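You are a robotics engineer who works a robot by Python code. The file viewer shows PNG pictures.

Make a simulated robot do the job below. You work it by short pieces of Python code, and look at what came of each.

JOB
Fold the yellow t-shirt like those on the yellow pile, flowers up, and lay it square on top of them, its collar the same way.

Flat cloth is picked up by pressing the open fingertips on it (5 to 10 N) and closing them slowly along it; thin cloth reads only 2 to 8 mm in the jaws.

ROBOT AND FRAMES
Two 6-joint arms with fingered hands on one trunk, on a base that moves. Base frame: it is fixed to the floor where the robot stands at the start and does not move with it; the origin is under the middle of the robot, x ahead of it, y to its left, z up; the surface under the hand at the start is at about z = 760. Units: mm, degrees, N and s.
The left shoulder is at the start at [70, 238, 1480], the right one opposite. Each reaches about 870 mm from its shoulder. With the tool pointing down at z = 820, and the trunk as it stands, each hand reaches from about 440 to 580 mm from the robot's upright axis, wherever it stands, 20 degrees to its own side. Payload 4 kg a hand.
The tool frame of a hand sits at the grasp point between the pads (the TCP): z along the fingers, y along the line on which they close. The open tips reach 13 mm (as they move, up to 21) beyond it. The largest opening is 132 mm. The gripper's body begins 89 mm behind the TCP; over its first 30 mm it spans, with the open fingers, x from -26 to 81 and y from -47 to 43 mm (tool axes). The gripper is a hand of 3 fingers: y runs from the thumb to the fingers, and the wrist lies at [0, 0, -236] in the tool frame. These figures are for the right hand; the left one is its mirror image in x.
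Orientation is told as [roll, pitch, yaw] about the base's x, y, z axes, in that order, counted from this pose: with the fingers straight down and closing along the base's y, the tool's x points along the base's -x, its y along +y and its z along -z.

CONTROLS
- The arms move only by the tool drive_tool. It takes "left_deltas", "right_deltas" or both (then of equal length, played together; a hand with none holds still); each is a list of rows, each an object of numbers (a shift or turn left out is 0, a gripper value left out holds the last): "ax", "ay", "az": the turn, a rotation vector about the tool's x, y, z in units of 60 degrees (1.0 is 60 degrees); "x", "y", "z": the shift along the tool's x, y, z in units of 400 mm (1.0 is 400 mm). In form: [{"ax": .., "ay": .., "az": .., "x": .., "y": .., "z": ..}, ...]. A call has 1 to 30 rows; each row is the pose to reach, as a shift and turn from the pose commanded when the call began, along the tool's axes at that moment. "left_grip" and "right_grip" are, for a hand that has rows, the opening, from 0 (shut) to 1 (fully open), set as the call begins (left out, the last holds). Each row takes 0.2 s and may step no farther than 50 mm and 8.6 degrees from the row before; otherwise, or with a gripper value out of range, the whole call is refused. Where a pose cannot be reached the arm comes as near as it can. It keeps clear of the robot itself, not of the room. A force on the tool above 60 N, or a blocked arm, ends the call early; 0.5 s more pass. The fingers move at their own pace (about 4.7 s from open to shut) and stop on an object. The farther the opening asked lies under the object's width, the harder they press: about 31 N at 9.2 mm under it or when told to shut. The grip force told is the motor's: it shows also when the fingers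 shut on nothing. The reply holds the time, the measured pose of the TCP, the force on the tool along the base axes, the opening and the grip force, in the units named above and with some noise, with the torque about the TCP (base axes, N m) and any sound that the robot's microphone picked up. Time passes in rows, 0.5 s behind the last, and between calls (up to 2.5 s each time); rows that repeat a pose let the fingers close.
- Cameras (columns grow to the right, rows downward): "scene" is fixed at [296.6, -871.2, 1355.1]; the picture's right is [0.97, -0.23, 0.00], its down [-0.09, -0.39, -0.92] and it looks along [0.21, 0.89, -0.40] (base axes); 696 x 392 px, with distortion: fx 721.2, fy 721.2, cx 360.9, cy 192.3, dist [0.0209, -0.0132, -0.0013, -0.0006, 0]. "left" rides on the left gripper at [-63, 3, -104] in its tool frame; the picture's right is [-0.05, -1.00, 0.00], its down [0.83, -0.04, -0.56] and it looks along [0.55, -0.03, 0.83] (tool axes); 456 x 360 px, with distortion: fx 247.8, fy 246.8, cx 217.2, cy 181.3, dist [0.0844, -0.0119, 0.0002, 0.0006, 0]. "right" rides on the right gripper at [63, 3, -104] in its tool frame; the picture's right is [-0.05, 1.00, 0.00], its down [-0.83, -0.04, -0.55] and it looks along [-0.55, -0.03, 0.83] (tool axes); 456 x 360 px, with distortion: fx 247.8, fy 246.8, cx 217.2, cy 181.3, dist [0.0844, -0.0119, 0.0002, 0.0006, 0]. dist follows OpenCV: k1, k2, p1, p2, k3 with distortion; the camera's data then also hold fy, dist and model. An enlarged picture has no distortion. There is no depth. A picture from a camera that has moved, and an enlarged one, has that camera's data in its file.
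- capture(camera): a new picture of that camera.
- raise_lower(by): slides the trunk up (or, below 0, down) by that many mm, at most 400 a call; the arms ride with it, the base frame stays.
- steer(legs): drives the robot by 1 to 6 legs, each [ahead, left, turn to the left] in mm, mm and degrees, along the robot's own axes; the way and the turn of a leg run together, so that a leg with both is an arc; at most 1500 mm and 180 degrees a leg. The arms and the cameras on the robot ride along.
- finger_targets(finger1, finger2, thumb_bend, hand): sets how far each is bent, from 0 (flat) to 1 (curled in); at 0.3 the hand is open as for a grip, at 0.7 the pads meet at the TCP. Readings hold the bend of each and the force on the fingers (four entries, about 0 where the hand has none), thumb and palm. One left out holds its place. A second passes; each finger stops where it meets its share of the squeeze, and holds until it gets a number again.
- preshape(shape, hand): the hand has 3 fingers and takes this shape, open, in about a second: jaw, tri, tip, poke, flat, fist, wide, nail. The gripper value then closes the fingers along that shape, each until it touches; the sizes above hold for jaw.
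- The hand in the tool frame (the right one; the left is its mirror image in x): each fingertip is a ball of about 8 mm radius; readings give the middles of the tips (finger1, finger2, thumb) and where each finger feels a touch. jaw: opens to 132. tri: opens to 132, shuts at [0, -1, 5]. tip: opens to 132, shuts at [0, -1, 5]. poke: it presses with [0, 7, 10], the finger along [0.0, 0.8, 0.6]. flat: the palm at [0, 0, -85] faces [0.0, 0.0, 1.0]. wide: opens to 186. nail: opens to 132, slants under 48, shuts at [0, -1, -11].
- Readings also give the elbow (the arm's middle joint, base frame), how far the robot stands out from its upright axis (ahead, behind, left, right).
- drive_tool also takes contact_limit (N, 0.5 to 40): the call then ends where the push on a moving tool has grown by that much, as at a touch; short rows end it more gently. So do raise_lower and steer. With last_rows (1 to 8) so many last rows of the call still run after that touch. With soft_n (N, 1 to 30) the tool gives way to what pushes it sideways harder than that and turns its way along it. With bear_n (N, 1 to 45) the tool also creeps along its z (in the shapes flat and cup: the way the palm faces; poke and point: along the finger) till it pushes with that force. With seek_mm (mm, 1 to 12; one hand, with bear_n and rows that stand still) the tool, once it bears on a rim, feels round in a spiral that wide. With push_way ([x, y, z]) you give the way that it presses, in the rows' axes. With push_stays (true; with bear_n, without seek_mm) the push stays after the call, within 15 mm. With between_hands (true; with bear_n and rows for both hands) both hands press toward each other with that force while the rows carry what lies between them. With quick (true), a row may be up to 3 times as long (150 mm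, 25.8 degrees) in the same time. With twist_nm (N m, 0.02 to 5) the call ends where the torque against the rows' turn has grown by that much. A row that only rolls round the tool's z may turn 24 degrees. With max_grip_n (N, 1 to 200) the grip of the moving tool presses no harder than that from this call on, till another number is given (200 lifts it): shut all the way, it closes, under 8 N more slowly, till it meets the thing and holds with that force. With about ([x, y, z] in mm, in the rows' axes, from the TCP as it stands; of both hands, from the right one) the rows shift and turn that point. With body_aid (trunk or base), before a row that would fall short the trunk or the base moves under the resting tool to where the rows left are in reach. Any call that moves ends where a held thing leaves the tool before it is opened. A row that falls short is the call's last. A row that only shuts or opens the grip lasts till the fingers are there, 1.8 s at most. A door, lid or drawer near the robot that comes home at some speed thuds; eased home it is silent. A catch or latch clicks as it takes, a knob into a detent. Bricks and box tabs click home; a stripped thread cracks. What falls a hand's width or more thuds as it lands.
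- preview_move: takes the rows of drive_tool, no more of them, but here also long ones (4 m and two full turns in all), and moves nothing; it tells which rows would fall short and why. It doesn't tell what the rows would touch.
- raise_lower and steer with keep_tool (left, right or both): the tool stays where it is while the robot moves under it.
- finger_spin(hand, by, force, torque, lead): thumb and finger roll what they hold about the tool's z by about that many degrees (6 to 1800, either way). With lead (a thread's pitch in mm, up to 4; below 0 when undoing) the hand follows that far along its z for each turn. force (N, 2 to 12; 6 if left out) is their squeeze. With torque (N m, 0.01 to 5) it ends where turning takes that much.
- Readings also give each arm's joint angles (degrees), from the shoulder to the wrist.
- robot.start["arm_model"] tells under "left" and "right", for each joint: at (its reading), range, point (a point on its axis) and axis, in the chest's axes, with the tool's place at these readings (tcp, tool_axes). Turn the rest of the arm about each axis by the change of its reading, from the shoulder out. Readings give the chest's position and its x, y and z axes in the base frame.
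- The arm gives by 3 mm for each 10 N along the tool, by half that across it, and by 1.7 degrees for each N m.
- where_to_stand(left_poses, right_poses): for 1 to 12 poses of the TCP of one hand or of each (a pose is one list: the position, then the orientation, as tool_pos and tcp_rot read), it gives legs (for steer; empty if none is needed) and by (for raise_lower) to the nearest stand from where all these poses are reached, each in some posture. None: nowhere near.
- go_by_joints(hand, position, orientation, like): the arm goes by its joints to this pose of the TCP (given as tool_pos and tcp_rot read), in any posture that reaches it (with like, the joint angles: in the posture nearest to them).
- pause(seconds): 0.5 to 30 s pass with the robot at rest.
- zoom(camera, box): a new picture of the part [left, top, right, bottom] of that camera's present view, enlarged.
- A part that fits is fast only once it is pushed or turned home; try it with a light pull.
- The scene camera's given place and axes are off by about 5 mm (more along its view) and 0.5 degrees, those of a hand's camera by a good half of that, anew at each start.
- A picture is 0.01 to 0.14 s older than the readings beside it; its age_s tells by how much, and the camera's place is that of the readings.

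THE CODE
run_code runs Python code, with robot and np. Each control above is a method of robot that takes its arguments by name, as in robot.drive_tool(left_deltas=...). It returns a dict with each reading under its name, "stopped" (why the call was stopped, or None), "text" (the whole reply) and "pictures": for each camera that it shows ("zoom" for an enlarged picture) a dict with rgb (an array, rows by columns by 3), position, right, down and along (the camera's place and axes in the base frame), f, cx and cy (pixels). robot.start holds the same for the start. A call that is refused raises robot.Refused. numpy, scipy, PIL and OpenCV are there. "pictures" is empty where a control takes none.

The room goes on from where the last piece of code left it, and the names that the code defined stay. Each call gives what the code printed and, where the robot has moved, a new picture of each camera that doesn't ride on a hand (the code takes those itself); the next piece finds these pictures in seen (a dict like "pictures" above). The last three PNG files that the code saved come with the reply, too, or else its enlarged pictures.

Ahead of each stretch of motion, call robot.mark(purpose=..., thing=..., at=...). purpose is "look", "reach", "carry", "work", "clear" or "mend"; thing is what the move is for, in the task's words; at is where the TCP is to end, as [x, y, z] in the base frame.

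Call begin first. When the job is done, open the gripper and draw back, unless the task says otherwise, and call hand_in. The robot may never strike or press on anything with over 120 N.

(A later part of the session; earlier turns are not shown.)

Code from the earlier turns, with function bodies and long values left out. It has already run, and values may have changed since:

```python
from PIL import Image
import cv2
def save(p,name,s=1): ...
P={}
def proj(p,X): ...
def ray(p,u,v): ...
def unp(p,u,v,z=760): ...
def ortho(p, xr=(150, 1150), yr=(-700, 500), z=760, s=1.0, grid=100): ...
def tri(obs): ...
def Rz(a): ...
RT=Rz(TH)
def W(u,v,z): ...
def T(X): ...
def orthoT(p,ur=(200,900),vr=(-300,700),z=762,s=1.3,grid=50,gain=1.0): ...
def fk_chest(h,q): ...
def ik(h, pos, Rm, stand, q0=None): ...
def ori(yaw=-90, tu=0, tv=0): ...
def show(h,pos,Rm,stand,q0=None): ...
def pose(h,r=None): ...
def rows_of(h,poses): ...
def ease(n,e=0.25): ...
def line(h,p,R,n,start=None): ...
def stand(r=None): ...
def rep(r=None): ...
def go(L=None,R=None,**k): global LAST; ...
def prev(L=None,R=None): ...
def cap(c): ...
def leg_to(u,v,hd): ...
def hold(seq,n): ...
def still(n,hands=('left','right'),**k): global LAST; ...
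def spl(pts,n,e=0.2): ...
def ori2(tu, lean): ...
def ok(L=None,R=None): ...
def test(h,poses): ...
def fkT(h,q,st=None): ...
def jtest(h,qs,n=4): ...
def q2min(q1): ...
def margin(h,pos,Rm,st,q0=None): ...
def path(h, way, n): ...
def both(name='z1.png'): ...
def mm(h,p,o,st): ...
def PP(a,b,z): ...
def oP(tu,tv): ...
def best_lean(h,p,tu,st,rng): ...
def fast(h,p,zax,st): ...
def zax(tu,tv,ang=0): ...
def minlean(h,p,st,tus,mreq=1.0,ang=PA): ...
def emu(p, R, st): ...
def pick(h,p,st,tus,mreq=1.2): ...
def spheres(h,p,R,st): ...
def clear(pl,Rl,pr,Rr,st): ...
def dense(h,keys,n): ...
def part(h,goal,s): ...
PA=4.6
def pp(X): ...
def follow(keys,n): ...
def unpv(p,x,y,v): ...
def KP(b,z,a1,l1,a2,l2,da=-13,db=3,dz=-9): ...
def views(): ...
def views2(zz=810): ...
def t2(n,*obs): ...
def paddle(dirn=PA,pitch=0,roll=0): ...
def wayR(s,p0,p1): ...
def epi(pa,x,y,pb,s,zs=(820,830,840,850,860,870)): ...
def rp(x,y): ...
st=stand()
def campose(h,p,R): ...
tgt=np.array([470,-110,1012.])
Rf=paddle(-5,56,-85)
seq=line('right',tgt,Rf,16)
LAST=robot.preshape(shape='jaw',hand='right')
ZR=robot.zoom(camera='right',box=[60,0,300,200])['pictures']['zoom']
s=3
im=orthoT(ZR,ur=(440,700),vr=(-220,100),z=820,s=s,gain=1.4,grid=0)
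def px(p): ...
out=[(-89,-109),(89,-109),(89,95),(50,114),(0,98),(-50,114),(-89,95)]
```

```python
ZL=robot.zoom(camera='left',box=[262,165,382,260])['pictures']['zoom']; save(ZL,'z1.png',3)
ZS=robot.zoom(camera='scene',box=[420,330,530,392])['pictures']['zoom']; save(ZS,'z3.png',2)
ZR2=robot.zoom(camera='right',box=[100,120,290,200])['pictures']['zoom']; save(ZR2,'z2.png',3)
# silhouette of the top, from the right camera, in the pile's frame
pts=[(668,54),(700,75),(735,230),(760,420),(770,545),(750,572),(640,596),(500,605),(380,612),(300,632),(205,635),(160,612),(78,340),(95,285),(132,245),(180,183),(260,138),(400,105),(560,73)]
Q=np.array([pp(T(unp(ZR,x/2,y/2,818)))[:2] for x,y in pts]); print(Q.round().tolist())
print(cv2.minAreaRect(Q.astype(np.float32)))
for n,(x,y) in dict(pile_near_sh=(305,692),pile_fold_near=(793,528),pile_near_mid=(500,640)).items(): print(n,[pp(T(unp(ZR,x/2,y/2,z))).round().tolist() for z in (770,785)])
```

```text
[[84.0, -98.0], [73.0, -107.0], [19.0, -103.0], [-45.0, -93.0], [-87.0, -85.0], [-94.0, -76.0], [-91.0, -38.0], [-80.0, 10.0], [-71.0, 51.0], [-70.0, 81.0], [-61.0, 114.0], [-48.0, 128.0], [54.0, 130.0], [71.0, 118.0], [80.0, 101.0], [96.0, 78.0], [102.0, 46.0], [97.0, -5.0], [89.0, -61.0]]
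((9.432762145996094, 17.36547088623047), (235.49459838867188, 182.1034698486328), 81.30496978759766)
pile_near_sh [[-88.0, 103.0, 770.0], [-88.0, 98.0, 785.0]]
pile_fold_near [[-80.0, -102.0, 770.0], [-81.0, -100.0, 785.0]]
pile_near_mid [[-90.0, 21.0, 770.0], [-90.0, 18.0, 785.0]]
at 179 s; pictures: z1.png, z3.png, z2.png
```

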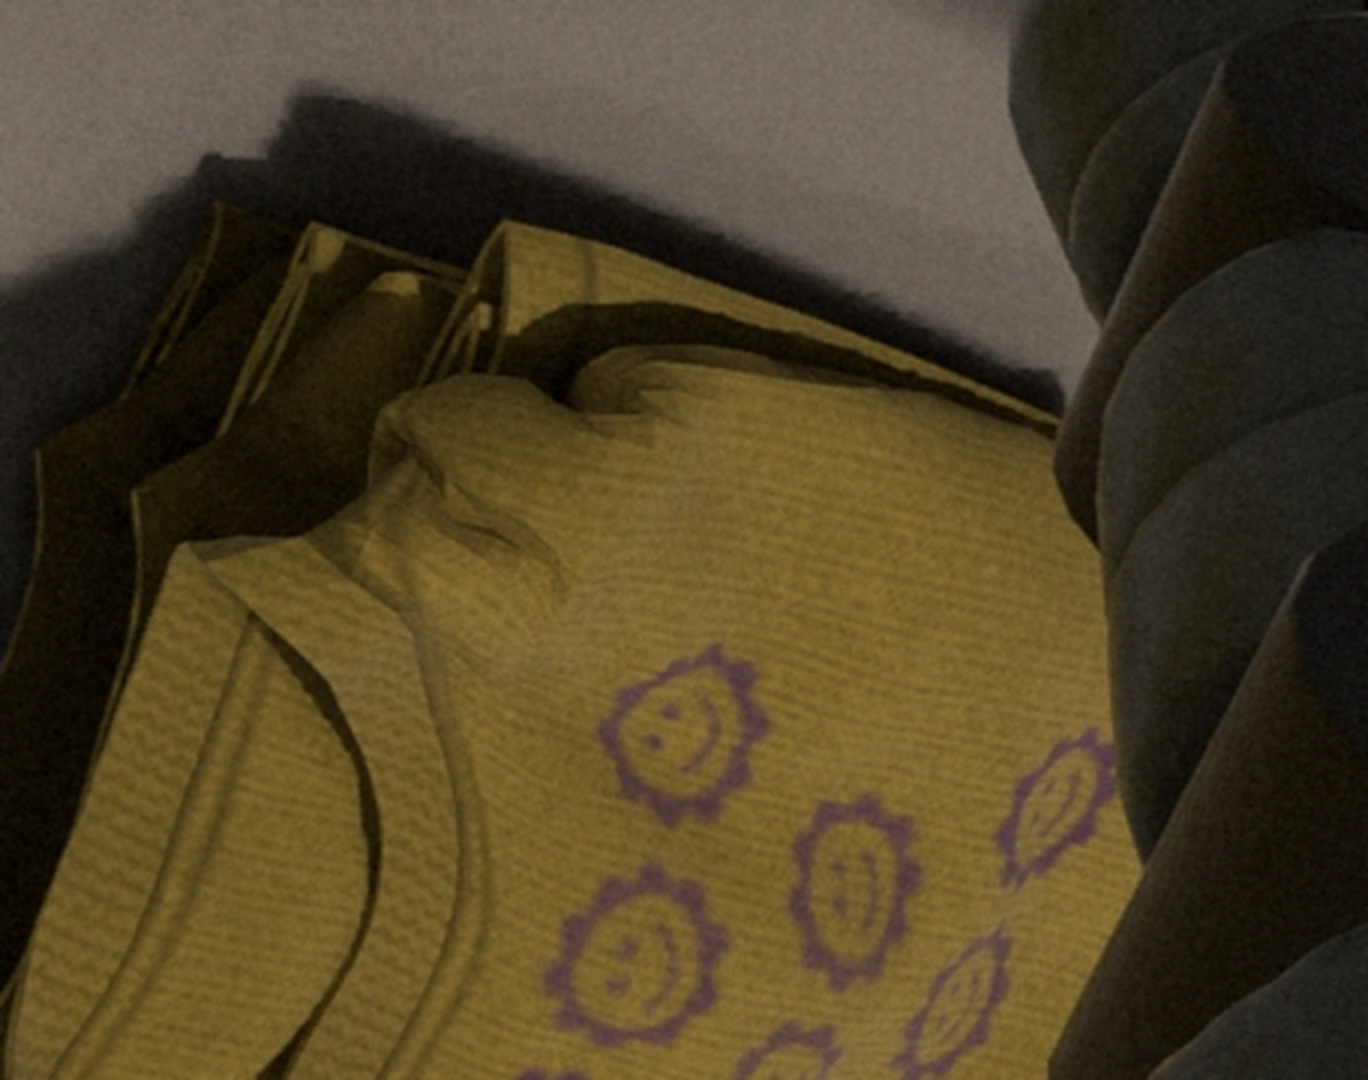

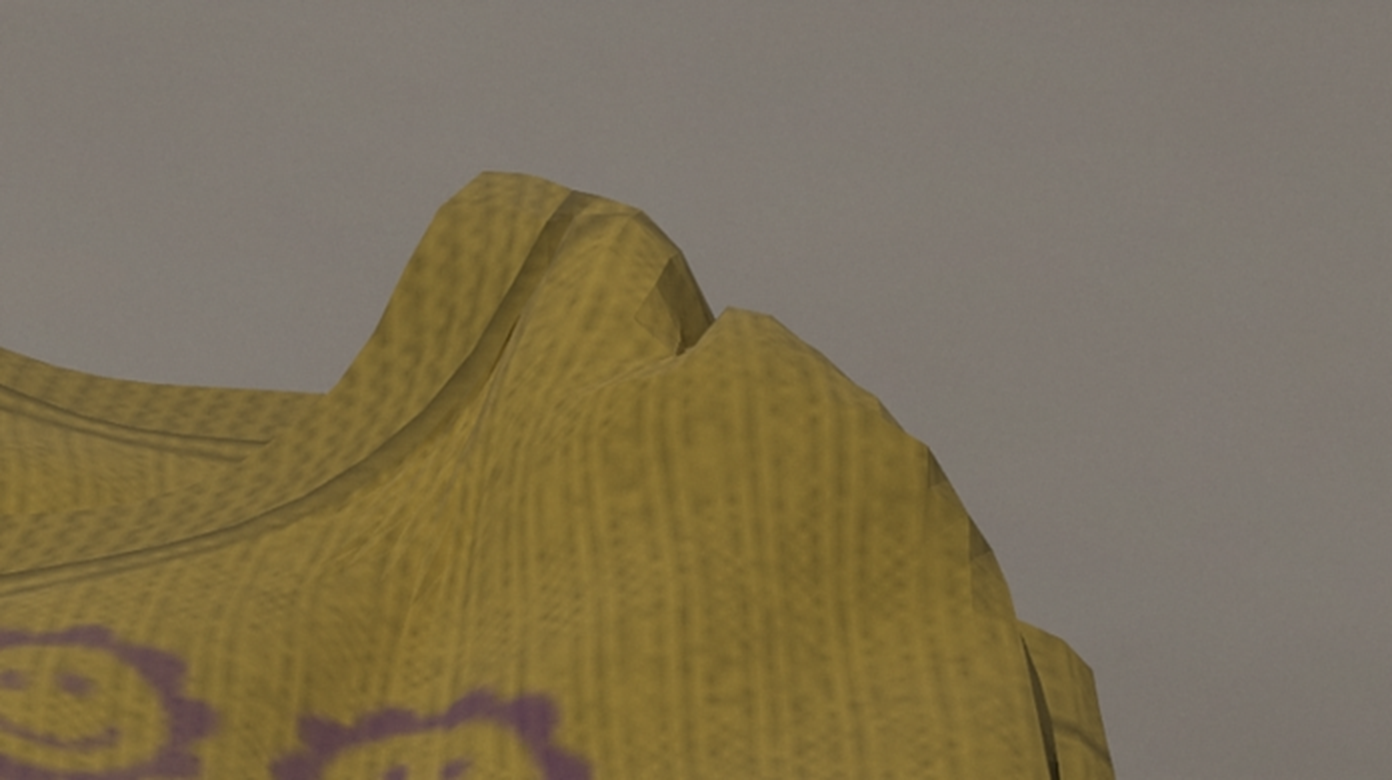

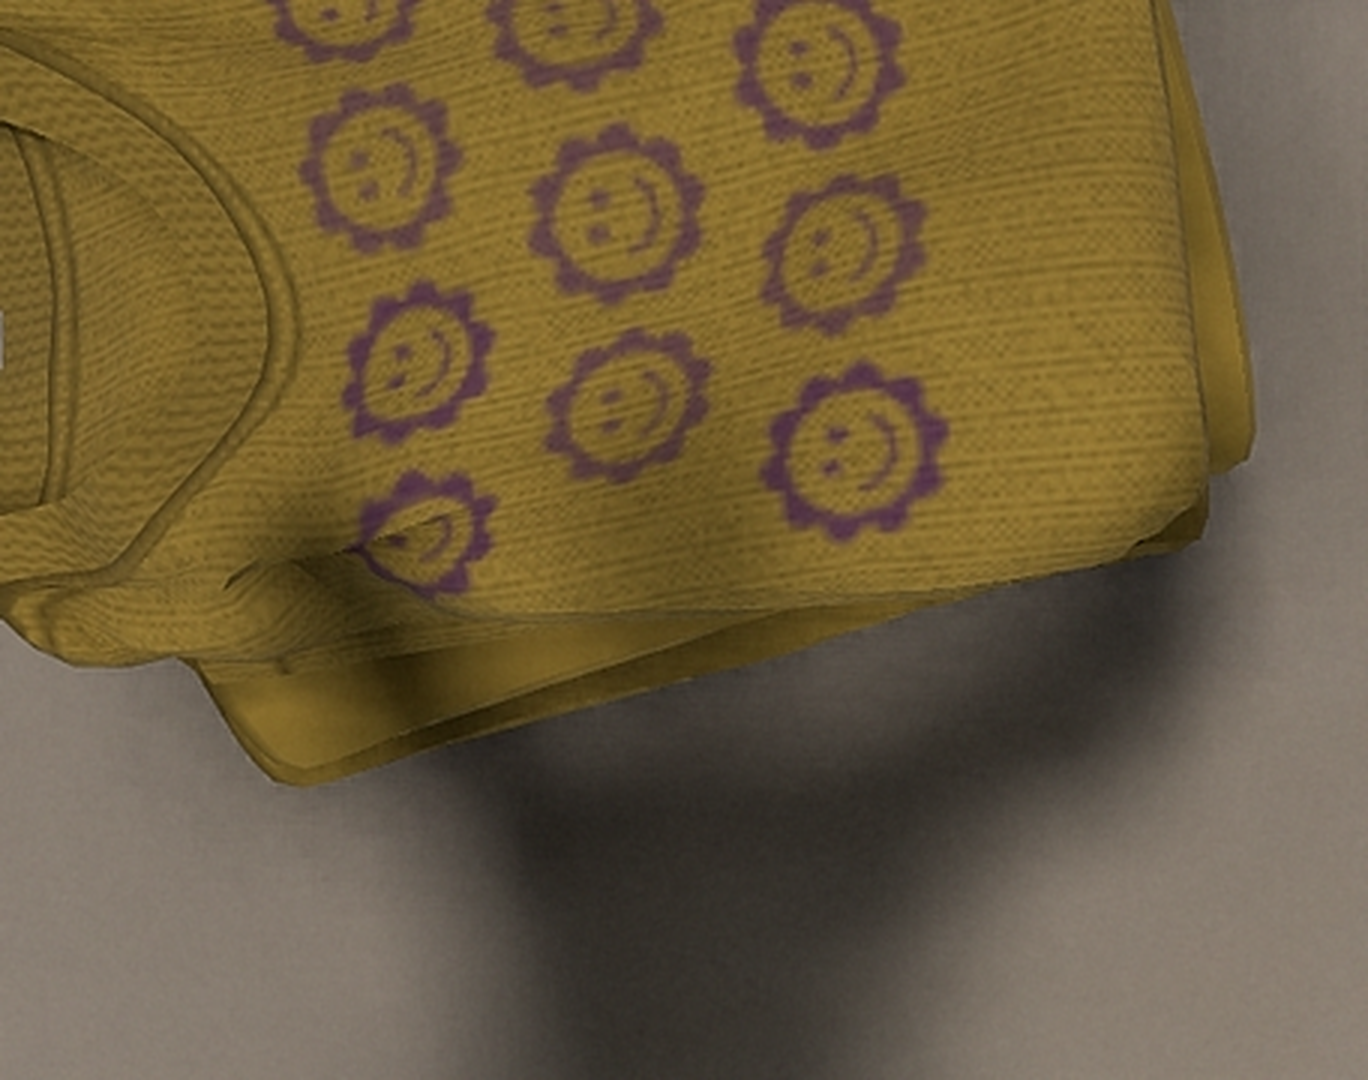

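```python
for n,(x,y),zs in [('upper pile far corner',(313,222),(775,782,789)),('upper pile far edge',(465,270),(775,782,789)),('lower pile far corner',(218,203),(762,768,775)),('hem corner',(503,222),(795,802,809)),('hem edge',(700,275),(795,802,809)),('hem edge2',(1040,412),(795,802,809)),('top far edge',(680,345),(810,816,822))]:
    print(n,[pp(T(unp(ZL,x/3,y/3,z))).round().tolist() for z in zs])
t2('hem corner',(ZS,1093/2,668/2),(ZL,503/3,222/3))
for n,(x,y),z in [('up1',(330,762),782),('up2',(740,613),782),('lo1',(340,780),768),('lo2',(940,593),768),('foldend1',(1252,430),782),('foldend2',(1170,20),782)]: print(n,pp(T(unp(ZR2,x/3,y/3,z))).round(1))
st=stand()
for p,yaw,tu in [(PP(20,55,950),-90+PA-7,8),(PP(22,55,866),-90+PA-7,0),(PP(48,55,848),-90+PA-7,0),(PP(48,55,798),-90+PA-7,0),(PP(20,68,806),-90+PA,0),(PP(20,68,806),-90+PA,5)]:
    R=ori(yaw,tu,0); q,e,_=ik('right',p,R,st,q0=[34,13,0,100,20,-100,0]); print(p.round(),q.round(),round(e,1),round(fast('right',p,R[:,2],st)[0],1))
```

```text
upper pile far corner [[92.0, 84.0, 775.0], [93.0, 89.0, 782.0], [94.0, 95.0, 789.0]]
upper pile far edge [[91.0, 52.0, 775.0], [92.0, 59.0, 782.0], [92.0, 65.0, 789.0]]
lower pile far corner [[90.0, 92.0, 762.0], [91.0, 96.0, 768.0], [92.0, 102.0, 775.0]]
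hem corner [[101.0, 67.0, 795.0], [102.0, 73.0, 802.0], [102.0, 80.0, 809.0]]
hem edge [[101.0, 26.0, 795.0], [102.0, 33.0, 802.0], [102.0, 41.0, 809.0]]
hem edge2 [[94.0, -56.0, 795.0], [95.0, -47.0, 802.0], [95.0, -38.0, 809.0]]
top far edge [[92.0, 41.0, 810.0], [92.0, 47.0, 816.0], [93.0, 53.0, 822.0]]
hem corner [664.  14. 807.] pile [102.  78. 807.] [[0.6, -0.1], [0.0, 0.3]]
up1 [-87.8  89.2 782. ]
up2 [-82.4   2.  782. ]
lo1 [-91.1  93.3 768. ]
lo2 [-88.9 -36.6 768. ]
foldend1 [ -76.4 -102.7  782. ]
foldend2 [   3.7 -109.6  782. ]
[584. -16. 950.] [  62.   -8.    0.   51.   -3. -105.   -6.] 0.0 4.8
[586. -15. 866.] [ 75.  -8.   0.  11.  -2. -85.  -4.] 3.1 -0.9
[612. -13. 848.] [ 73.  -8.   0.  11.  -2. -81.  -4.] 25.5 -8.0
[612. -13. 798.] [ 69.  -8.   0.  11.  -3. -76.  -4.] 34.6 -10.8
[583.  -3. 806.] [ 69.  -9.   0.  11.  -3. -79. -10.] 9.9 -3.0
[583.  -3. 806.] [ 60.  -9.   0.  28.  -4. -84. -11.] 0.0 1.8
at 179 s; pictures: none, as the robot has not moved
```

```python
P5=[(PP(20,55,950),-90+PA-7,5),(PP(22,55,866),-90+PA-7,0),(PP(48,55,848),-90+PA-7,0),(PP(48,55,798),-90+PA-7,0),(PP(18,68,806),-90+PA,0)]
for d in [(0,0,0,-100),(0,0,0,-150),(60,0,0,0),(80,0,0,0),(70,-18,0,0),(90,-23,0,0),(60,-15,0,-60)]:
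    s2=np.array(st)+d; out=[]
    for p,yaw,tu in P5:
        R=ori(yaw,tu,0); m,q=fast('right',p,R[:,2],s2); out.append((round(m,1),np.round(q).astype(int).tolist()))
    print(d,out)
print(LAST['stands out'])
```

```text
(0, 0, 0, -100) [(np.float64(0.9), [76, -8, 42, 113]), (np.float64(1.4), [76, -8, 26, 102]), (np.float64(-5.1), [81, -8, 14, 95]), (np.float64(-6.1), [76, -8, 14, 90]), (np.float64(2.1), [69, -9, 29, 99])]
(0, 0, 0, -150) [(np.float64(0.1), [83, -8, 36, 115]), (np.float64(1.1), [81, -8, 24, 106]), (np.float64(-5.1), [85, -8, 14, 99]), (np.float64(-5.1), [81, -8, 14, 95]), (np.float64(2.9), [72, -9, 33, 105])]
(60, 0, 0, 0) [(np.float64(-1.6), [52, -8, 71, 118]), (np.float64(3.1), [50, -8, 59, 109]), (np.float64(6.6), [56, -8, 44, 100]), (np.float64(3.6), [56, -7, 35, 91]), (np.float64(6.9), [45, -9, 55, 101])]
(80, 0, 0, 0) [(np.float64(-3.3), [48, -8, 78, 122]), (np.float64(1.3), [45, -8, 67, 112]), (np.float64(5.0), [50, -8, 55, 105]), (np.float64(8.3), [49, -8, 48, 97]), (np.float64(5.2), [41, -9, 63, 105])]
(70, -18, 0, 0) [(np.float64(-2.6), [49, -11, 75, 120]), (np.float64(2.0), [47, -10, 64, 111]), (np.float64(5.9), [52, -10, 51, 103]), (np.float64(6.4), [51, -9, 43, 95]), (np.float64(4.8), [42, -11, 60, 103])]
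(90, -23, 0, 0) [(np.float64(-4.1), [46, -11, 82, 123]), (np.float64(0.4), [43, -11, 71, 114]), (np.float64(3.8), [47, -11, 60, 107]), (np.float64(6.5), [45, -10, 54, 100]), (np.float64(2.4), [38, -12, 68, 106])]
(60, -15, 0, -60) [(np.float64(-4.8), [57, -10, 72, 125]), (np.float64(-0.9), [53, -10, 63, 117]), (np.float64(3.0), [58, -10, 50, 109]), (np.float64(6.4), [55, -9, 46, 102]), (np.float64(2.4), [48, -11, 62, 110])]
[750.0, 270.0, 300.0, 370.0]
at 179 s; pictures: none, as the robot has not moved
```

```python
print({k:v for k,v in robot.start.items() if 'stand' in k or 'robot x' in k or 'chest' in k})
for k,v in list(globals().items()):
    try:
        if isinstance(v,dict) and 'robot x, y, heading' in v: print(k,np.round(stand(v),1),v.get('stands out'),v.get('t'))
        elif isinstance(v,(tuple,list,np.ndarray)) and np.shape(v)==(4,) and 1000<float(v[3])<1600: print(k,np.round(np.array(v,float),1))
    except Exception as e: pass
ps=cap('scene'); z=robot.zoom(camera='scene',box=[0,230,290,392])['pictures']['zoom']; Image.fromarray(np.clip(z['rgb']*2.2,0,255).astype(np.uint8)).resize((1392,780)).save('z2.png')
z=robot.zoom(camera='right',box=[100,280,456,360])['pictures']['zoom']; Image.fromarray(np.clip(z['rgb']*2.5,0,255).astype(np.uint8)).resize((912,720)).save('z3.png')
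import glob,os; print([(f,int(os.path.getmtime(f))%100000) for f in sorted(glob.glob('*.png'),key=os.path.getmtime)])
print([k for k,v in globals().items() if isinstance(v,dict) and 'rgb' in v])
```

```text
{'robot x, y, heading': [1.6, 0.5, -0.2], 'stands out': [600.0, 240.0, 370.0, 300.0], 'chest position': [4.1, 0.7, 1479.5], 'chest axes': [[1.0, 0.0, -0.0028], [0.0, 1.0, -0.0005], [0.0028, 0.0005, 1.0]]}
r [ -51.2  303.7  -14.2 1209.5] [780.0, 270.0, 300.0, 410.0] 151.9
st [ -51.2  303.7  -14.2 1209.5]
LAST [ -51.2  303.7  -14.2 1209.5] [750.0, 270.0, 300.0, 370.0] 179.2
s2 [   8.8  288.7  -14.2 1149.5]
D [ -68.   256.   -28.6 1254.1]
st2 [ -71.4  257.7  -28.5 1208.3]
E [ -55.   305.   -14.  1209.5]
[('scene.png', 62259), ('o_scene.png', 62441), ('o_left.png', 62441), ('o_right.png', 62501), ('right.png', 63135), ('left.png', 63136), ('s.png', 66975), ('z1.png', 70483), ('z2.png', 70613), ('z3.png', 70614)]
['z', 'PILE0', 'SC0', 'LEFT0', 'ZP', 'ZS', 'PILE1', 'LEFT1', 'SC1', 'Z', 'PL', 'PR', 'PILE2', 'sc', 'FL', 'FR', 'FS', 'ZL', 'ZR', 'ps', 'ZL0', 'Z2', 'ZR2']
at 179 s; pictures: z2.png, z3.png
```

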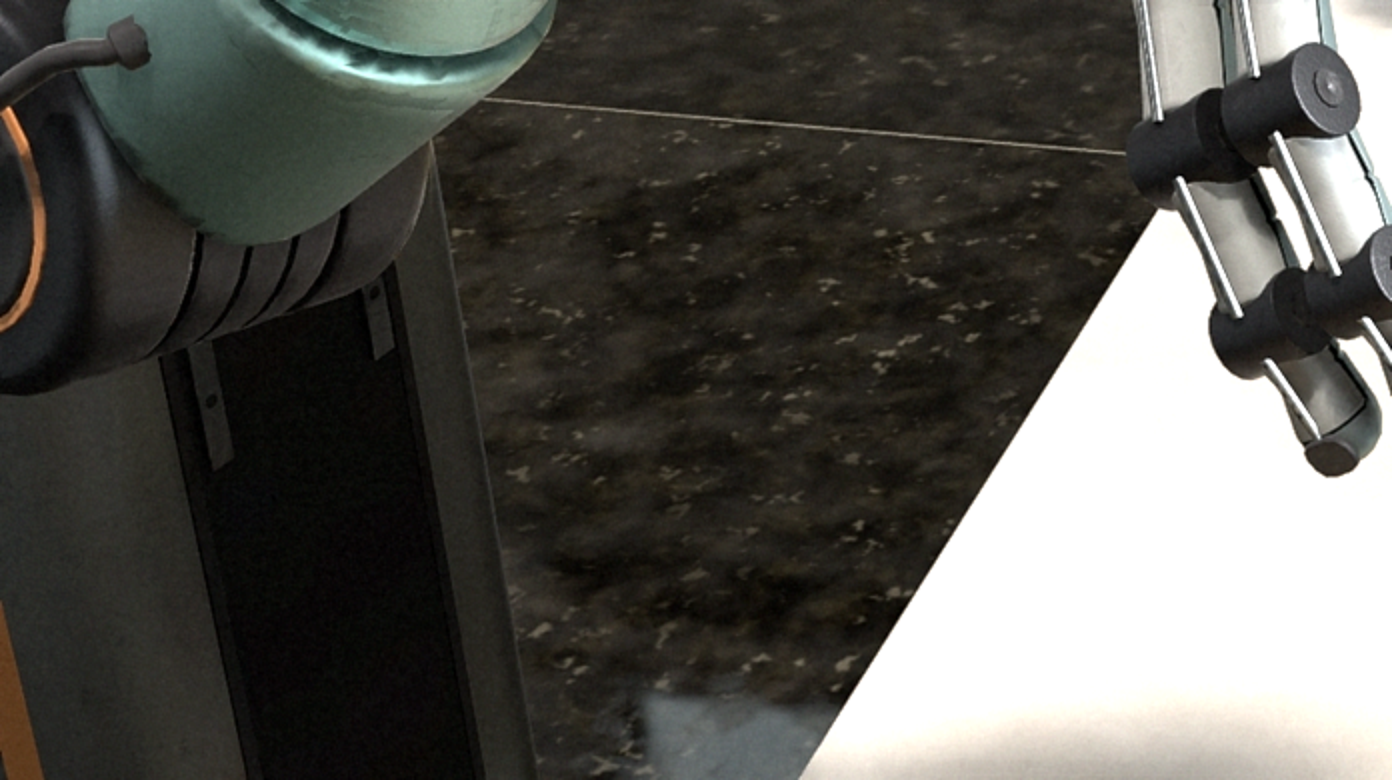

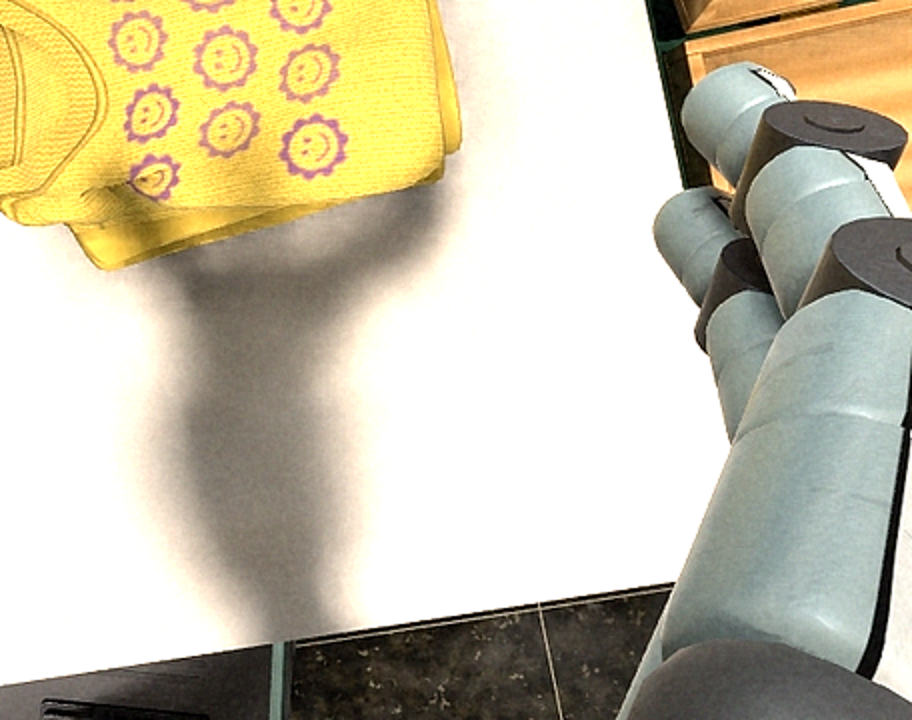

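```python
robot.mark(purpose='reach',thing='yellow t-shirt',at=W(*PP(46,58,800)).tolist())
LAST=robot.steer(legs=[[66,0,0]]); rep()
LAST=robot.finger_targets(thumb_bend=0.0,hand='right'); print(LAST['right_bend'],LAST['right_fingertips'])
RN=ori(-90+PA-6,0,0)
way=[(PP(12,30,945),ori(-90+PA-28,14,0)),(PP(20,55,872),ori(-90+PA-6,2,0))]
seq=path('right',way,18)
print(ok(R=seq))
both()
```

```text
t 180.9 stopped None stand [  11.3  285.1  -14.4 1209.5]
  l [ 718.5  241.1 1010.2] z-axis [ 0.43 -0.19 -0.88] y-axis [-0.31  0.89 -0.34] F [-0.1  0.3 -0.2] w 131.6 g 0.0 q [50, -13, 0, 81, -8, -104, 131]
  r [ 534.3 -125.8 1012.6] z-axis [ 0.55 -0.05 -0.83] y-axis [-0.16 -0.99 -0.05] F [-0.2  0.  -0.1] w 131.6 g 0.0 q [34, 13, 0, 112, 20, -111, 94]
[0.3, 0.3, 0.0] [[12.3, 73.8, 5.1], [-11.3, 74.7, 4.7], [0.3, -96.4, -9.6]]
right hand would fall short: row 8, 9, 10 (row 8: joint 5 at its end (1 is at the shoulder); short by 6.0 mm and 5.0 degrees; another posture of the arm reaches the last pose; with body_aid the robot looks for a place from which the rows are in reach)
right fingertips at the last pose, as now bent (base frame): [[607.0, -257.0, 870.0], [597.0, -278.0, 870.0], [446.0, -199.0, 878.0]]
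False
at 182 s; pictures: scene, z1.png
```

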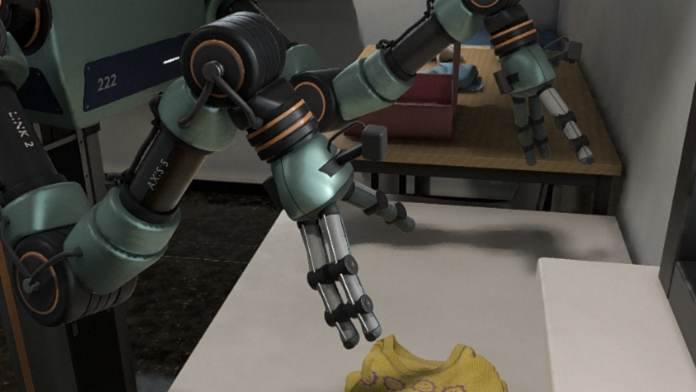

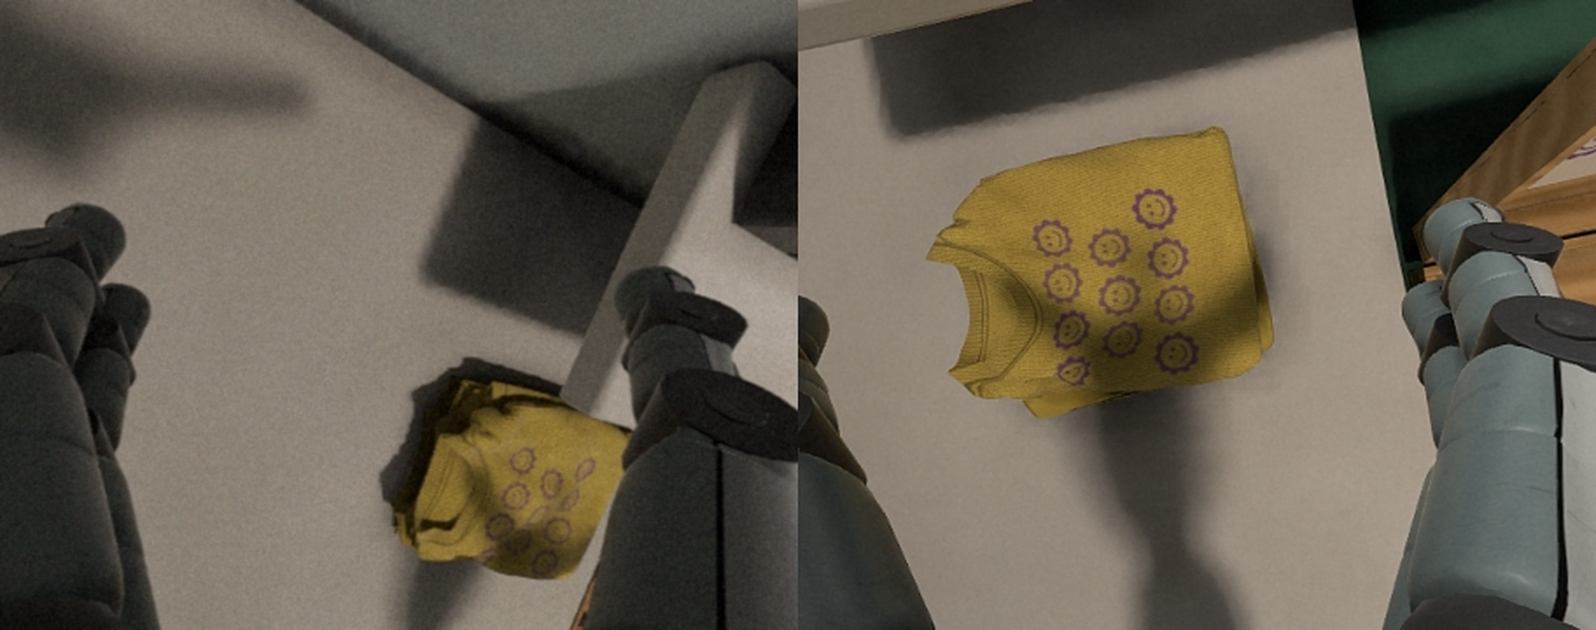

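```python
LAST=robot.finger_targets(finger1=0.41,hand='right'); print(LAST['right_bend'],LAST['right_fingertips'])
ft=np.array(LAST['right_fingertips']); M=(ft[0]+ft[1])/2
def atM(a,b,z,R): return (PP(a,b,z)-R@M,R)
RN=ori(-125+PA-4,8,0)
way=[atM(62,20,925,ori(-140,21,0)),atM(88,48,858,ori(-125+PA-4,10,0)),atM(106,50,839,RN),atM(115,50,820,RN),atM(117,50,799,RN)]
seqN=path('right',way,24)
print(ok(R=seqN))
# clearance of a rough hand model from the sill and the shirt
pts=[(ft[0],9),(ft[1],9),(ft[2],9),((12,68,-25),12),((-12,78,-25),12),((12,58,-55),12),((-12,62,-55),12),((12,36,-89),14),((-12,36,-89),14),((0,15,-110),36),((0,0,-140),46),((0,0,-190),48),((66,3,-104),26),((0,-70,-45),12)]
def sill(p,R):
    d=[]
    for c,r in pts:
        X=p+R@np.array(c,float); dd=np.maximum([683-X[0],X[1]-65,max(922-X[2],X[2]-953)],0); d.append(np.linalg.norm(dd)-r)
    return round(min(d)),int(np.argmin(d))
for p,R in seqN[6:]: print(p.round(),sill(p,R),[pp(p+R@f).round().tolist() for f in ft])
PL=cap('left'); PS=cap('scene'); t2('sill corner',(PS,540.5,259),(PL,563/1.75,400/1.75))
```

```text
[0.41, 0.3, 0.2] [[11.4, 55.9, 5.3], [-11.3, 74.7, 4.7], [0.3, -96.4, -9.6]]
preview ok
True
[561. -57. 981.] (97, 0) [[11.0, -38.0, 987.0], [-7.0, -60.0, 979.0], [-20.0, 112.0, 980.0]]
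[566. -44. 972.] (86, 0) [[22.0, -24.0, 979.0], [5.0, -47.0, 972.0], [-20.0, 123.0, 968.0]]
[571. -32. 962.] (75, 0) [[31.0, -11.0, 970.0], [16.0, -36.0, 964.0], [-22.0, 132.0, 956.0]]
[575. -22. 951.] (66, 0) [[40.0, 1.0, 961.0], [27.0, -25.0, 956.0], [-23.0, 139.0, 943.0]]
[580. -13. 940.] (58, 0) [[49.0, 12.0, 950.0], [37.0, -14.0, 947.0], [-25.0, 145.0, 930.0]]
[583.  -5. 929.] (51, 0) [[57.0, 23.0, 939.0], [47.0, -5.0, 937.0], [-27.0, 149.0, 917.0]]
[587.   2. 917.] (44, 0) [[64.0, 32.0, 928.0], [56.0, 4.0, 927.0], [-29.0, 152.0, 904.0]]
[590.   7. 904.] (37, 3) [[71.0, 41.0, 914.0], [65.0, 12.0, 913.0], [-32.0, 153.0, 892.0]]
[592.  12. 888.] (30, 3) [[76.0, 48.0, 896.0], [72.0, 19.0, 896.0], [-35.0, 153.0, 878.0]]
[594.  16. 871.] (26, 3) [[81.0, 55.0, 878.0], [78.0, 26.0, 878.0], [-37.0, 152.0, 864.0]]
[597.  19. 857.] (29, 3) [[86.0, 61.0, 861.0], [86.0, 32.0, 862.0], [-38.0, 151.0, 852.0]]
[606.  22. 845.] (22, 5) [[96.0, 64.0, 848.0], [96.0, 35.0, 849.0], [-30.0, 151.0, 842.0]]
[617.  23. 835.] (16, 12) [[107.0, 65.0, 837.0], [107.0, 35.0, 838.0], [-19.0, 152.0, 833.0]]
[623.  24. 823.] (11, 12) [[113.0, 65.0, 826.0], [113.0, 35.0, 826.0], [-13.0, 152.0, 822.0]]
[626.  24. 814.] (9, 12) [[115.0, 65.0, 816.0], [116.0, 35.0, 817.0], [-11.0, 152.0, 812.0]]
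[627.  24. 806.] (9, 12) [[116.0, 65.0, 808.0], [117.0, 35.0, 809.0], [-10.0, 152.0, 804.0]]
[627.  24. 800.] (10, 12) [[117.0, 65.0, 802.0], [117.0, 35.0, 803.0], [-9.0, 152.0, 798.0]]
[627.  24. 796.] (11, 12) [[117.0, 65.0, 799.0], [117.0, 35.0, 799.0], [-9.0, 152.0, 795.0]]
sill corner [693.  78. 941.] pile [136. 140. 941.] [[-0.6, -0.1], [0.3, -0.6]]
at 183 s; pictures: scene
```

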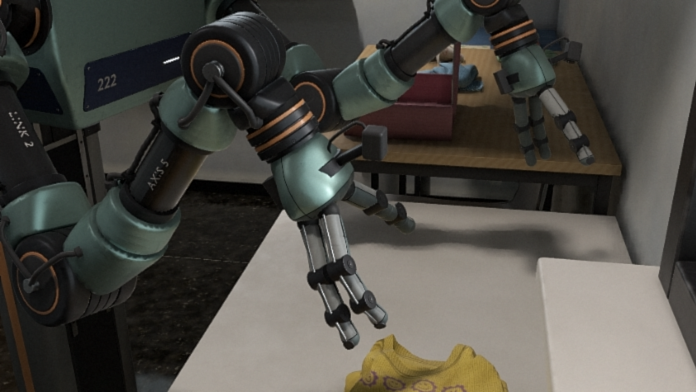

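```python
way=[atM(62,20,925,ori(-140,21,0)),atM(88,48,860,ori(-125+PA-4,10,0)),atM(102,50,843,RN)]
seq=path('right',way,16)
if ok(R=seq): go(R=seq)
both()
ZS=robot.zoom(camera='scene',box=[380,200,640,392])['pictures']['zoom']; save(ZS,'z3.png',2)
```

```text
preview ok
t 186.5 stopped None stand [  11.3  285.1  -14.4 1209.5]
  l [ 718.5  241.5 1010. ] z-axis [ 0.43 -0.19 -0.88] y-axis [-0.31  0.89 -0.34] F [-0.3  0.1 -0.3] w 131.6 g 0.0 q [50, -13, 0, 81, -8, -104, 131]
  r [612.5  23.4 840.4] z-axis [ 0.14 -0.   -0.99] y-axis [ 0.82 -0.56  0.12] F [-0.4  0.   0.2] w 138.0 g 0.2 q [43, -15, 0, 64, -10, -100, 27]
at 186 s; pictures: scene, z1.png, z3.png
```

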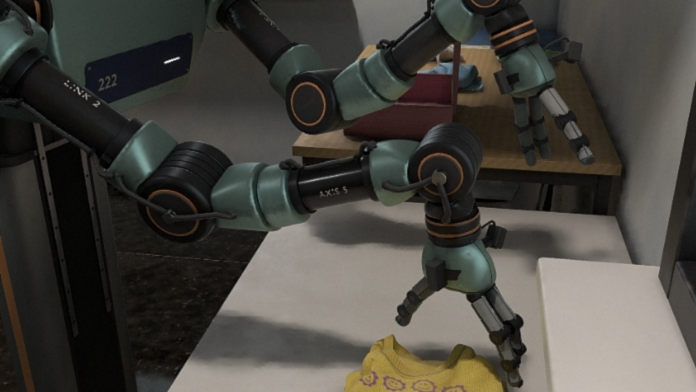

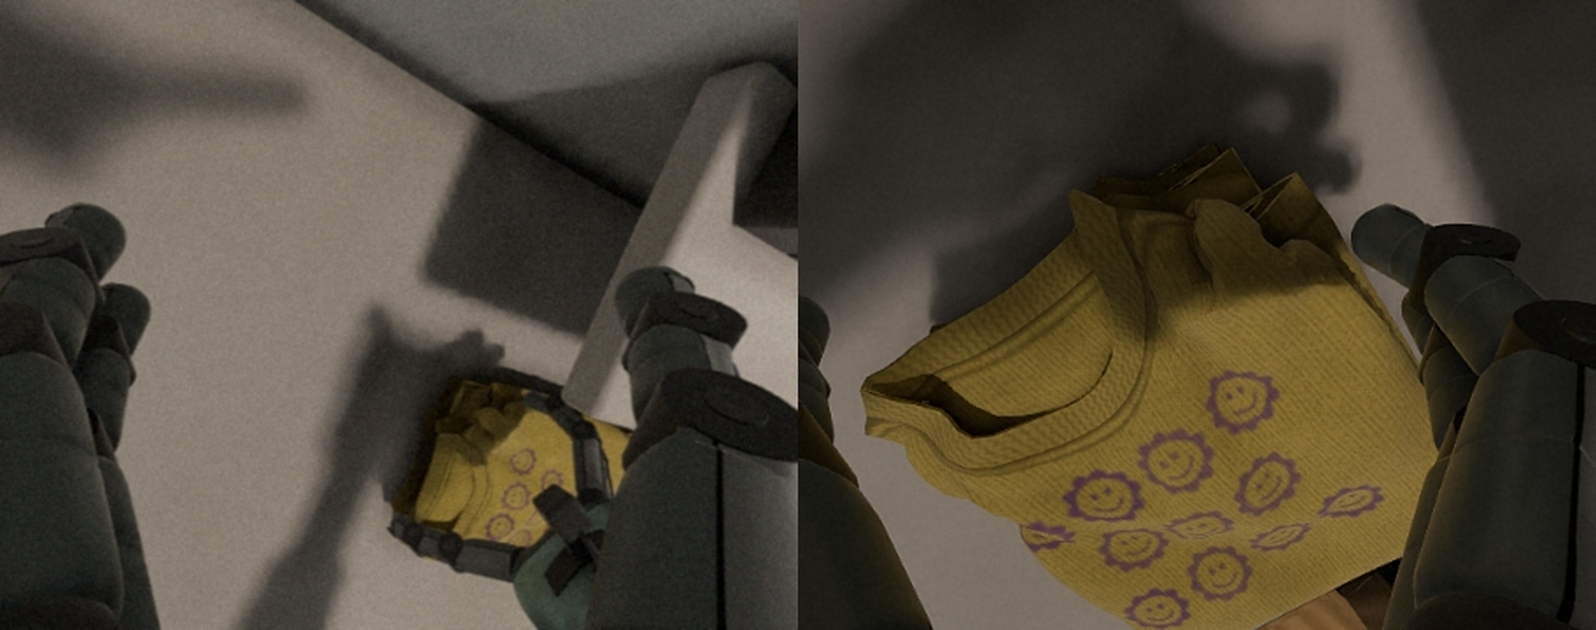

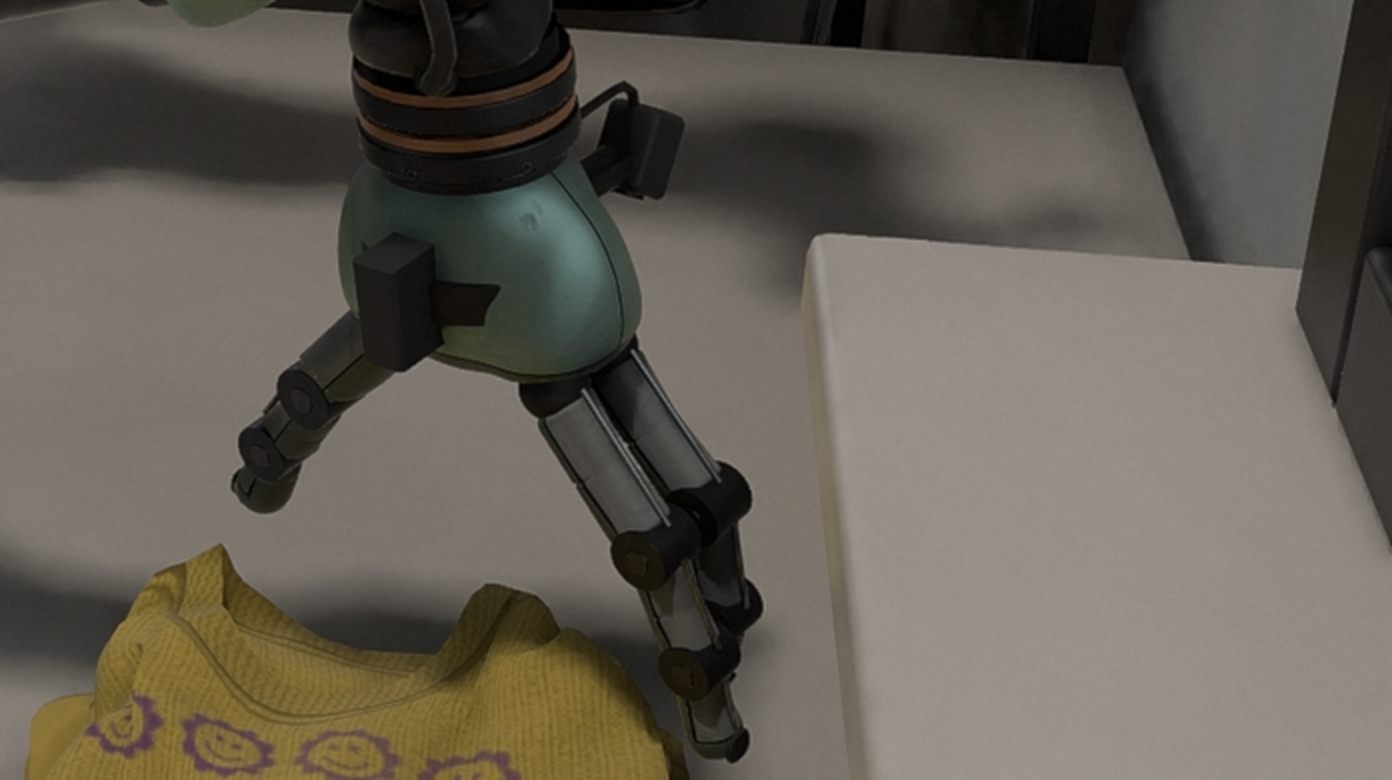

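```python
PR0=P['right']; PL0=P['left']
t2('hem corner',(PR0,(1296-798)/1.75,173/1.75),(PL,494/1.75,382/1.75))
RN2=ori(-125+PA,8,0)
way=[atM(112,49,829,RN),atM(117,48,812,RN),atM(116,48,800,RN),atM(108,51,799,RN),atM(95,59,799,RN2)]
robot.mark(purpose='work',thing='yellow t-shirt',at=W(*way[-1][0]).tolist())
seq=path('right',way,16)
if ok(R=seq): go(R=seq,contact_limit=5)
print(LAST['right_finger forces'])
both()
ZS=robot.zoom(camera='scene',box=[320,280,550,392])['pictures']['zoom']; save(ZS,'z3.png',2)
```

```text
hem corner [663.  16. 809.] pile [101.  80. 809.] [[5.4, 0.2], [-1.7, 0.7]]
preview ok
t 190.4 stopped None stand [  11.3  285.1  -14.4 1209.5]
  l [ 718.5  241.7 1010.1] z-axis [ 0.43 -0.19 -0.88] y-axis [-0.31  0.89 -0.34] F [-0.1  0.1 -0.3] w 131.6 g 0.1 q [50, -13, 0, 81, -8, -104, 131]
  r [602.   27.8 796.3] z-axis [ 0.14  0.01 -0.99] y-axis [ 0.85 -0.51  0.12] F [ 0.6 -0.1  0.5] w 138.0 g 0.5 q [39, -14, 0, 64, -10, -95, 23]
[0.6, 0.0, 0.0, 0.0, 0.0, 0.0]
at 191 s; pictures: scene, z1.png, z3.png
```

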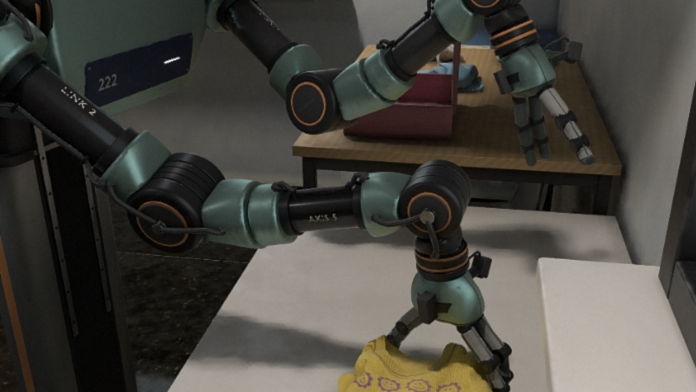

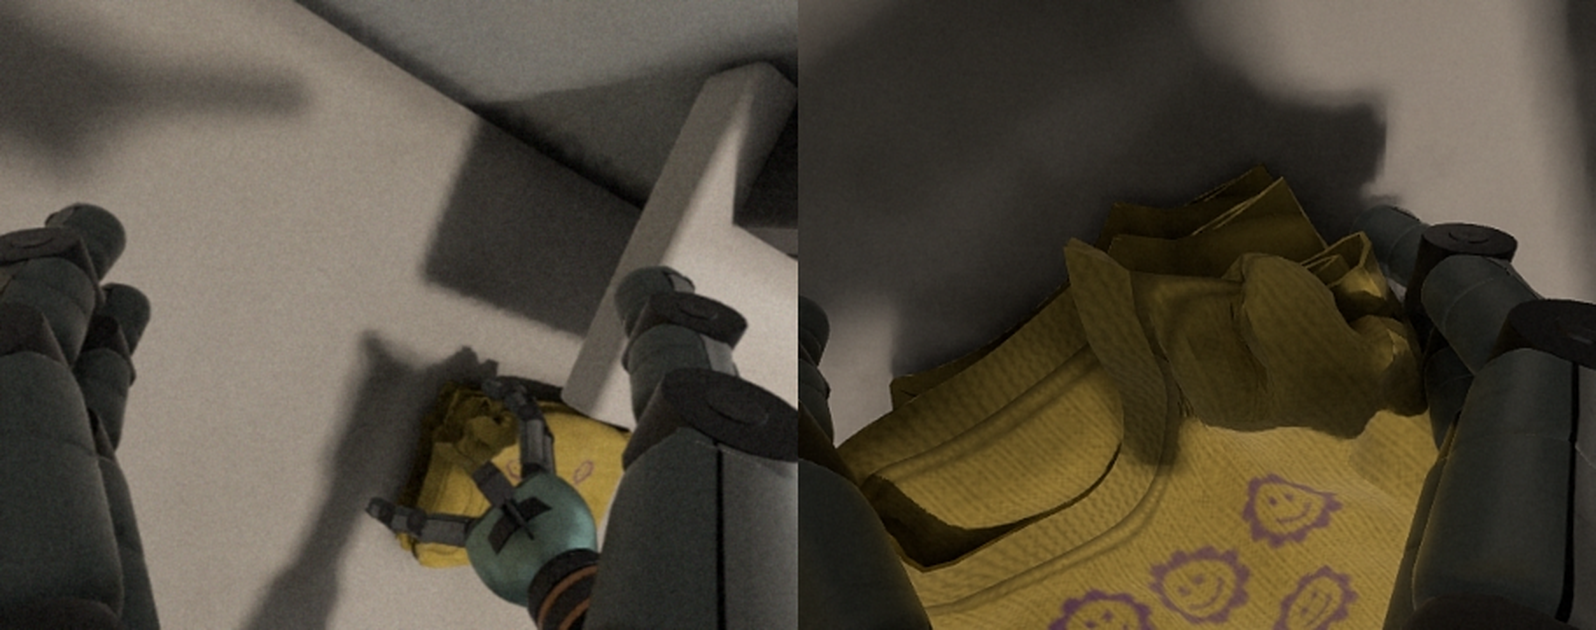

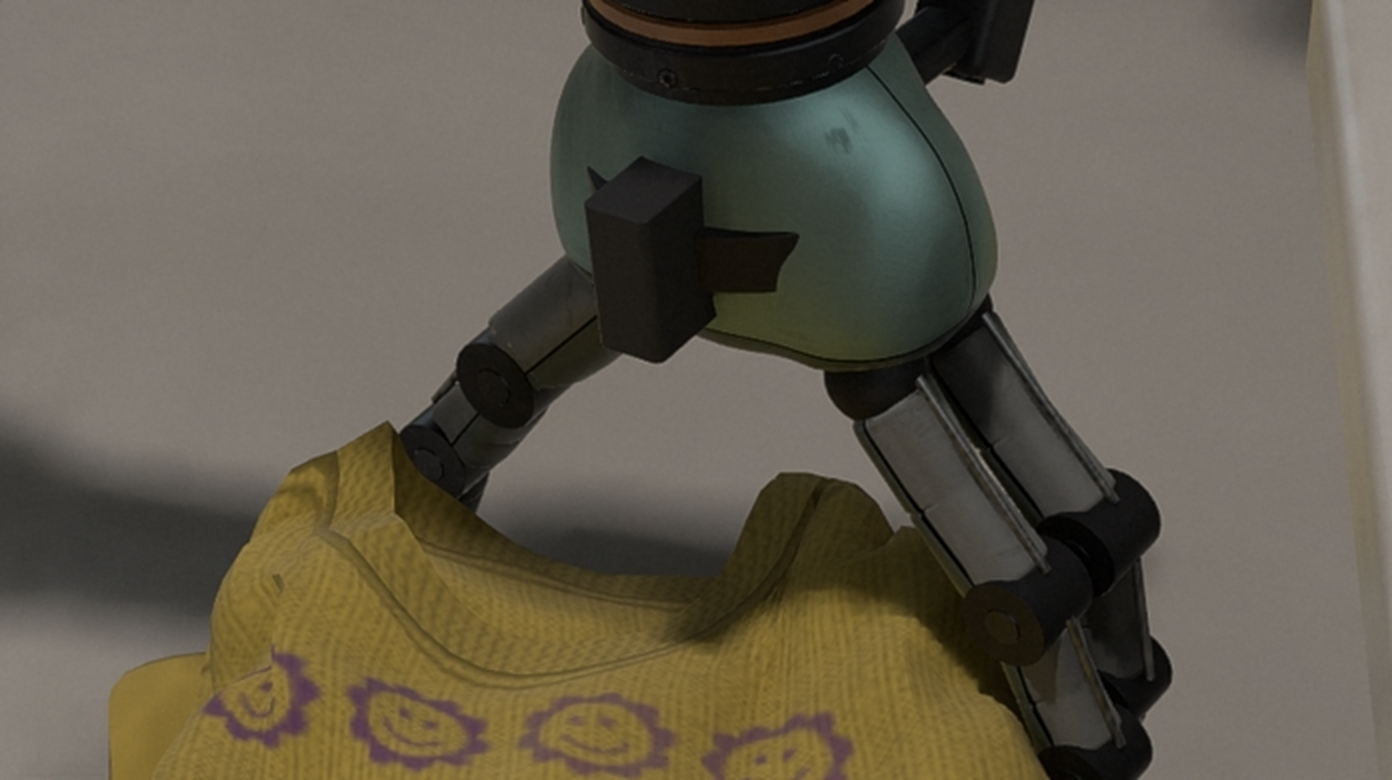

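```python
PR1=P['right']; PL1=P['left']
ZRa=robot.zoom(camera='right',box=[150,80,380,220])['pictures']['zoom']
Image.fromarray(np.clip(ZRa['rgb']*2.2,0,255).astype(np.uint8)).resize((1368,1080),Image.LANCZOS).save('z2.png')
ZLa=robot.zoom(camera='left',box=[215,205,345,330])['pictures']['zoom']
Image.fromarray(np.clip(ZLa['rgb']*1.8,0,255).astype(np.uint8)).resize((1368,1080),Image.LANCZOS).save('z3.png')
def rpx(P_,x,y,z): return pp(T(unp(P_,(x-798)/1.75,y/1.75,z))).round(1).tolist()
print('before: lower far corner',rpx(PR0,1214,143,768),'upper far corner',rpx(PR0,1232,148,782),'lower far tip',rpx(PR0,1098,179,770),'lower near tip',rpx(PR0,932,326,770),'hem',rpx(PR0,1296,173,808),'far tip',rpx(PR0,1071,191,824))
print('after : lower far corner',rpx(PR1,1262,167,768),'upper far corner',rpx(PR1,1283,178,782),'lower far tip',rpx(PR1,1115,203,770),'lower near tip',rpx(PR1,892,379,770),'hem',rpx(PR1,1364,231,808),'far tip',rpx(PR1,1067,243,824))
p,R=pose('right'); print([pp(p+R@np.array(f)).round(1).tolist() for f in LAST['right_fingertips']]); print(LAST['text'])
```

```text
before: lower far corner [88.0, 98.2, 768.0] upper far corner [90.9, 95.5, 782.0] lower far tip [45.7, 120.1, 770.0] lower near tip [-52.5, 125.9, 770.0] hem [99.4, 82.0, 808.0] far tip [47.7, 128.7, 824.0]
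after : lower far corner [81.8, 100.7, 768.0] upper far corner [83.1, 98.9, 782.0] lower far tip [40.4, 121.8, 770.0] lower near tip [-59.1, 124.8, 770.0] hem [87.9, 85.4, 808.0] far tip [38.2, 131.7, 824.0]
[[93.9, 73.9, 798.4], [96.1, 44.5, 799.5], [-37.8, 152.6, 794.6]]
t: 190.4
left_tool_pos: [756.3, -51.7, 1010.1]
left_tcp_rot: [-21.0, -18.6, 3.8]
left_contact_force: [-0.1, 0.1, -0.3]
left_moment: [-0.05, -0.02, 0.02]
left_gripper_width: 131.6
left_finger_force: 0.1
left_shape: jaw
left_bend: [0.3, 0.3, 0.3]
left_finger forces: [0.0, 0.1, 0.1, 0.1, 0.0, 0.1]
left_fingertips: [[-12.0, 74.7, 4.7], [11.8, 73.5, 5.4], [-0.4, -74.8, 4.4]]
left_joint angles: [50.3, -13.0, 0.0, 81.3, -7.6, -104.0, 131.2]
left_elbow: [483.0, 196.0, 1033.0]
right_tool_pos: [566.8, -204.7, 796.3]
right_tcp_rot: [6.7, 4.4, -142.8]
right_contact_force: [0.5, -0.3, 0.5]
right_moment: [-0.01, -0.05, 0.02]
right_gripper_width: 138.0
right_finger_force: 0.5
right_shape: fingers
right_bend: [0.41, 0.3, 0.25]
right_finger forces: [0.6, 0.0, 0.0, 0.0, 0.0, 0.0]
right_fingertips: [[11.4, 55.9, 5.3], [-11.3, 74.7, 4.7], [0.3, -96.4, -9.6]]
right_touch: [[7.2, 49.9, 7.8], -, -]
right_joint angles: [39.3, -14.4, 0.0, 63.5, -10.1, -95.3, 23.2]
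right_elbow: [258.0, -40.0, 989.0]
right joints allow a turn about the tool's z of: [150.0, -190.0]
trunk travel left (down, up): [-655.0, 285.0]
robot x, y, heading: [119.6, 259.1, -36.9]
stands out: [750.0, 250.0, 300.0, 300.0]
chest position: [123.4, 257.1, 1209.5]
chest axes: [[0.8029, -0.5961, -0.0035], [0.5961, 0.8029, -0.0001], [0.0029, -0.002, 1.0]]
at 191 s; pictures: z2.png, z3.png
```

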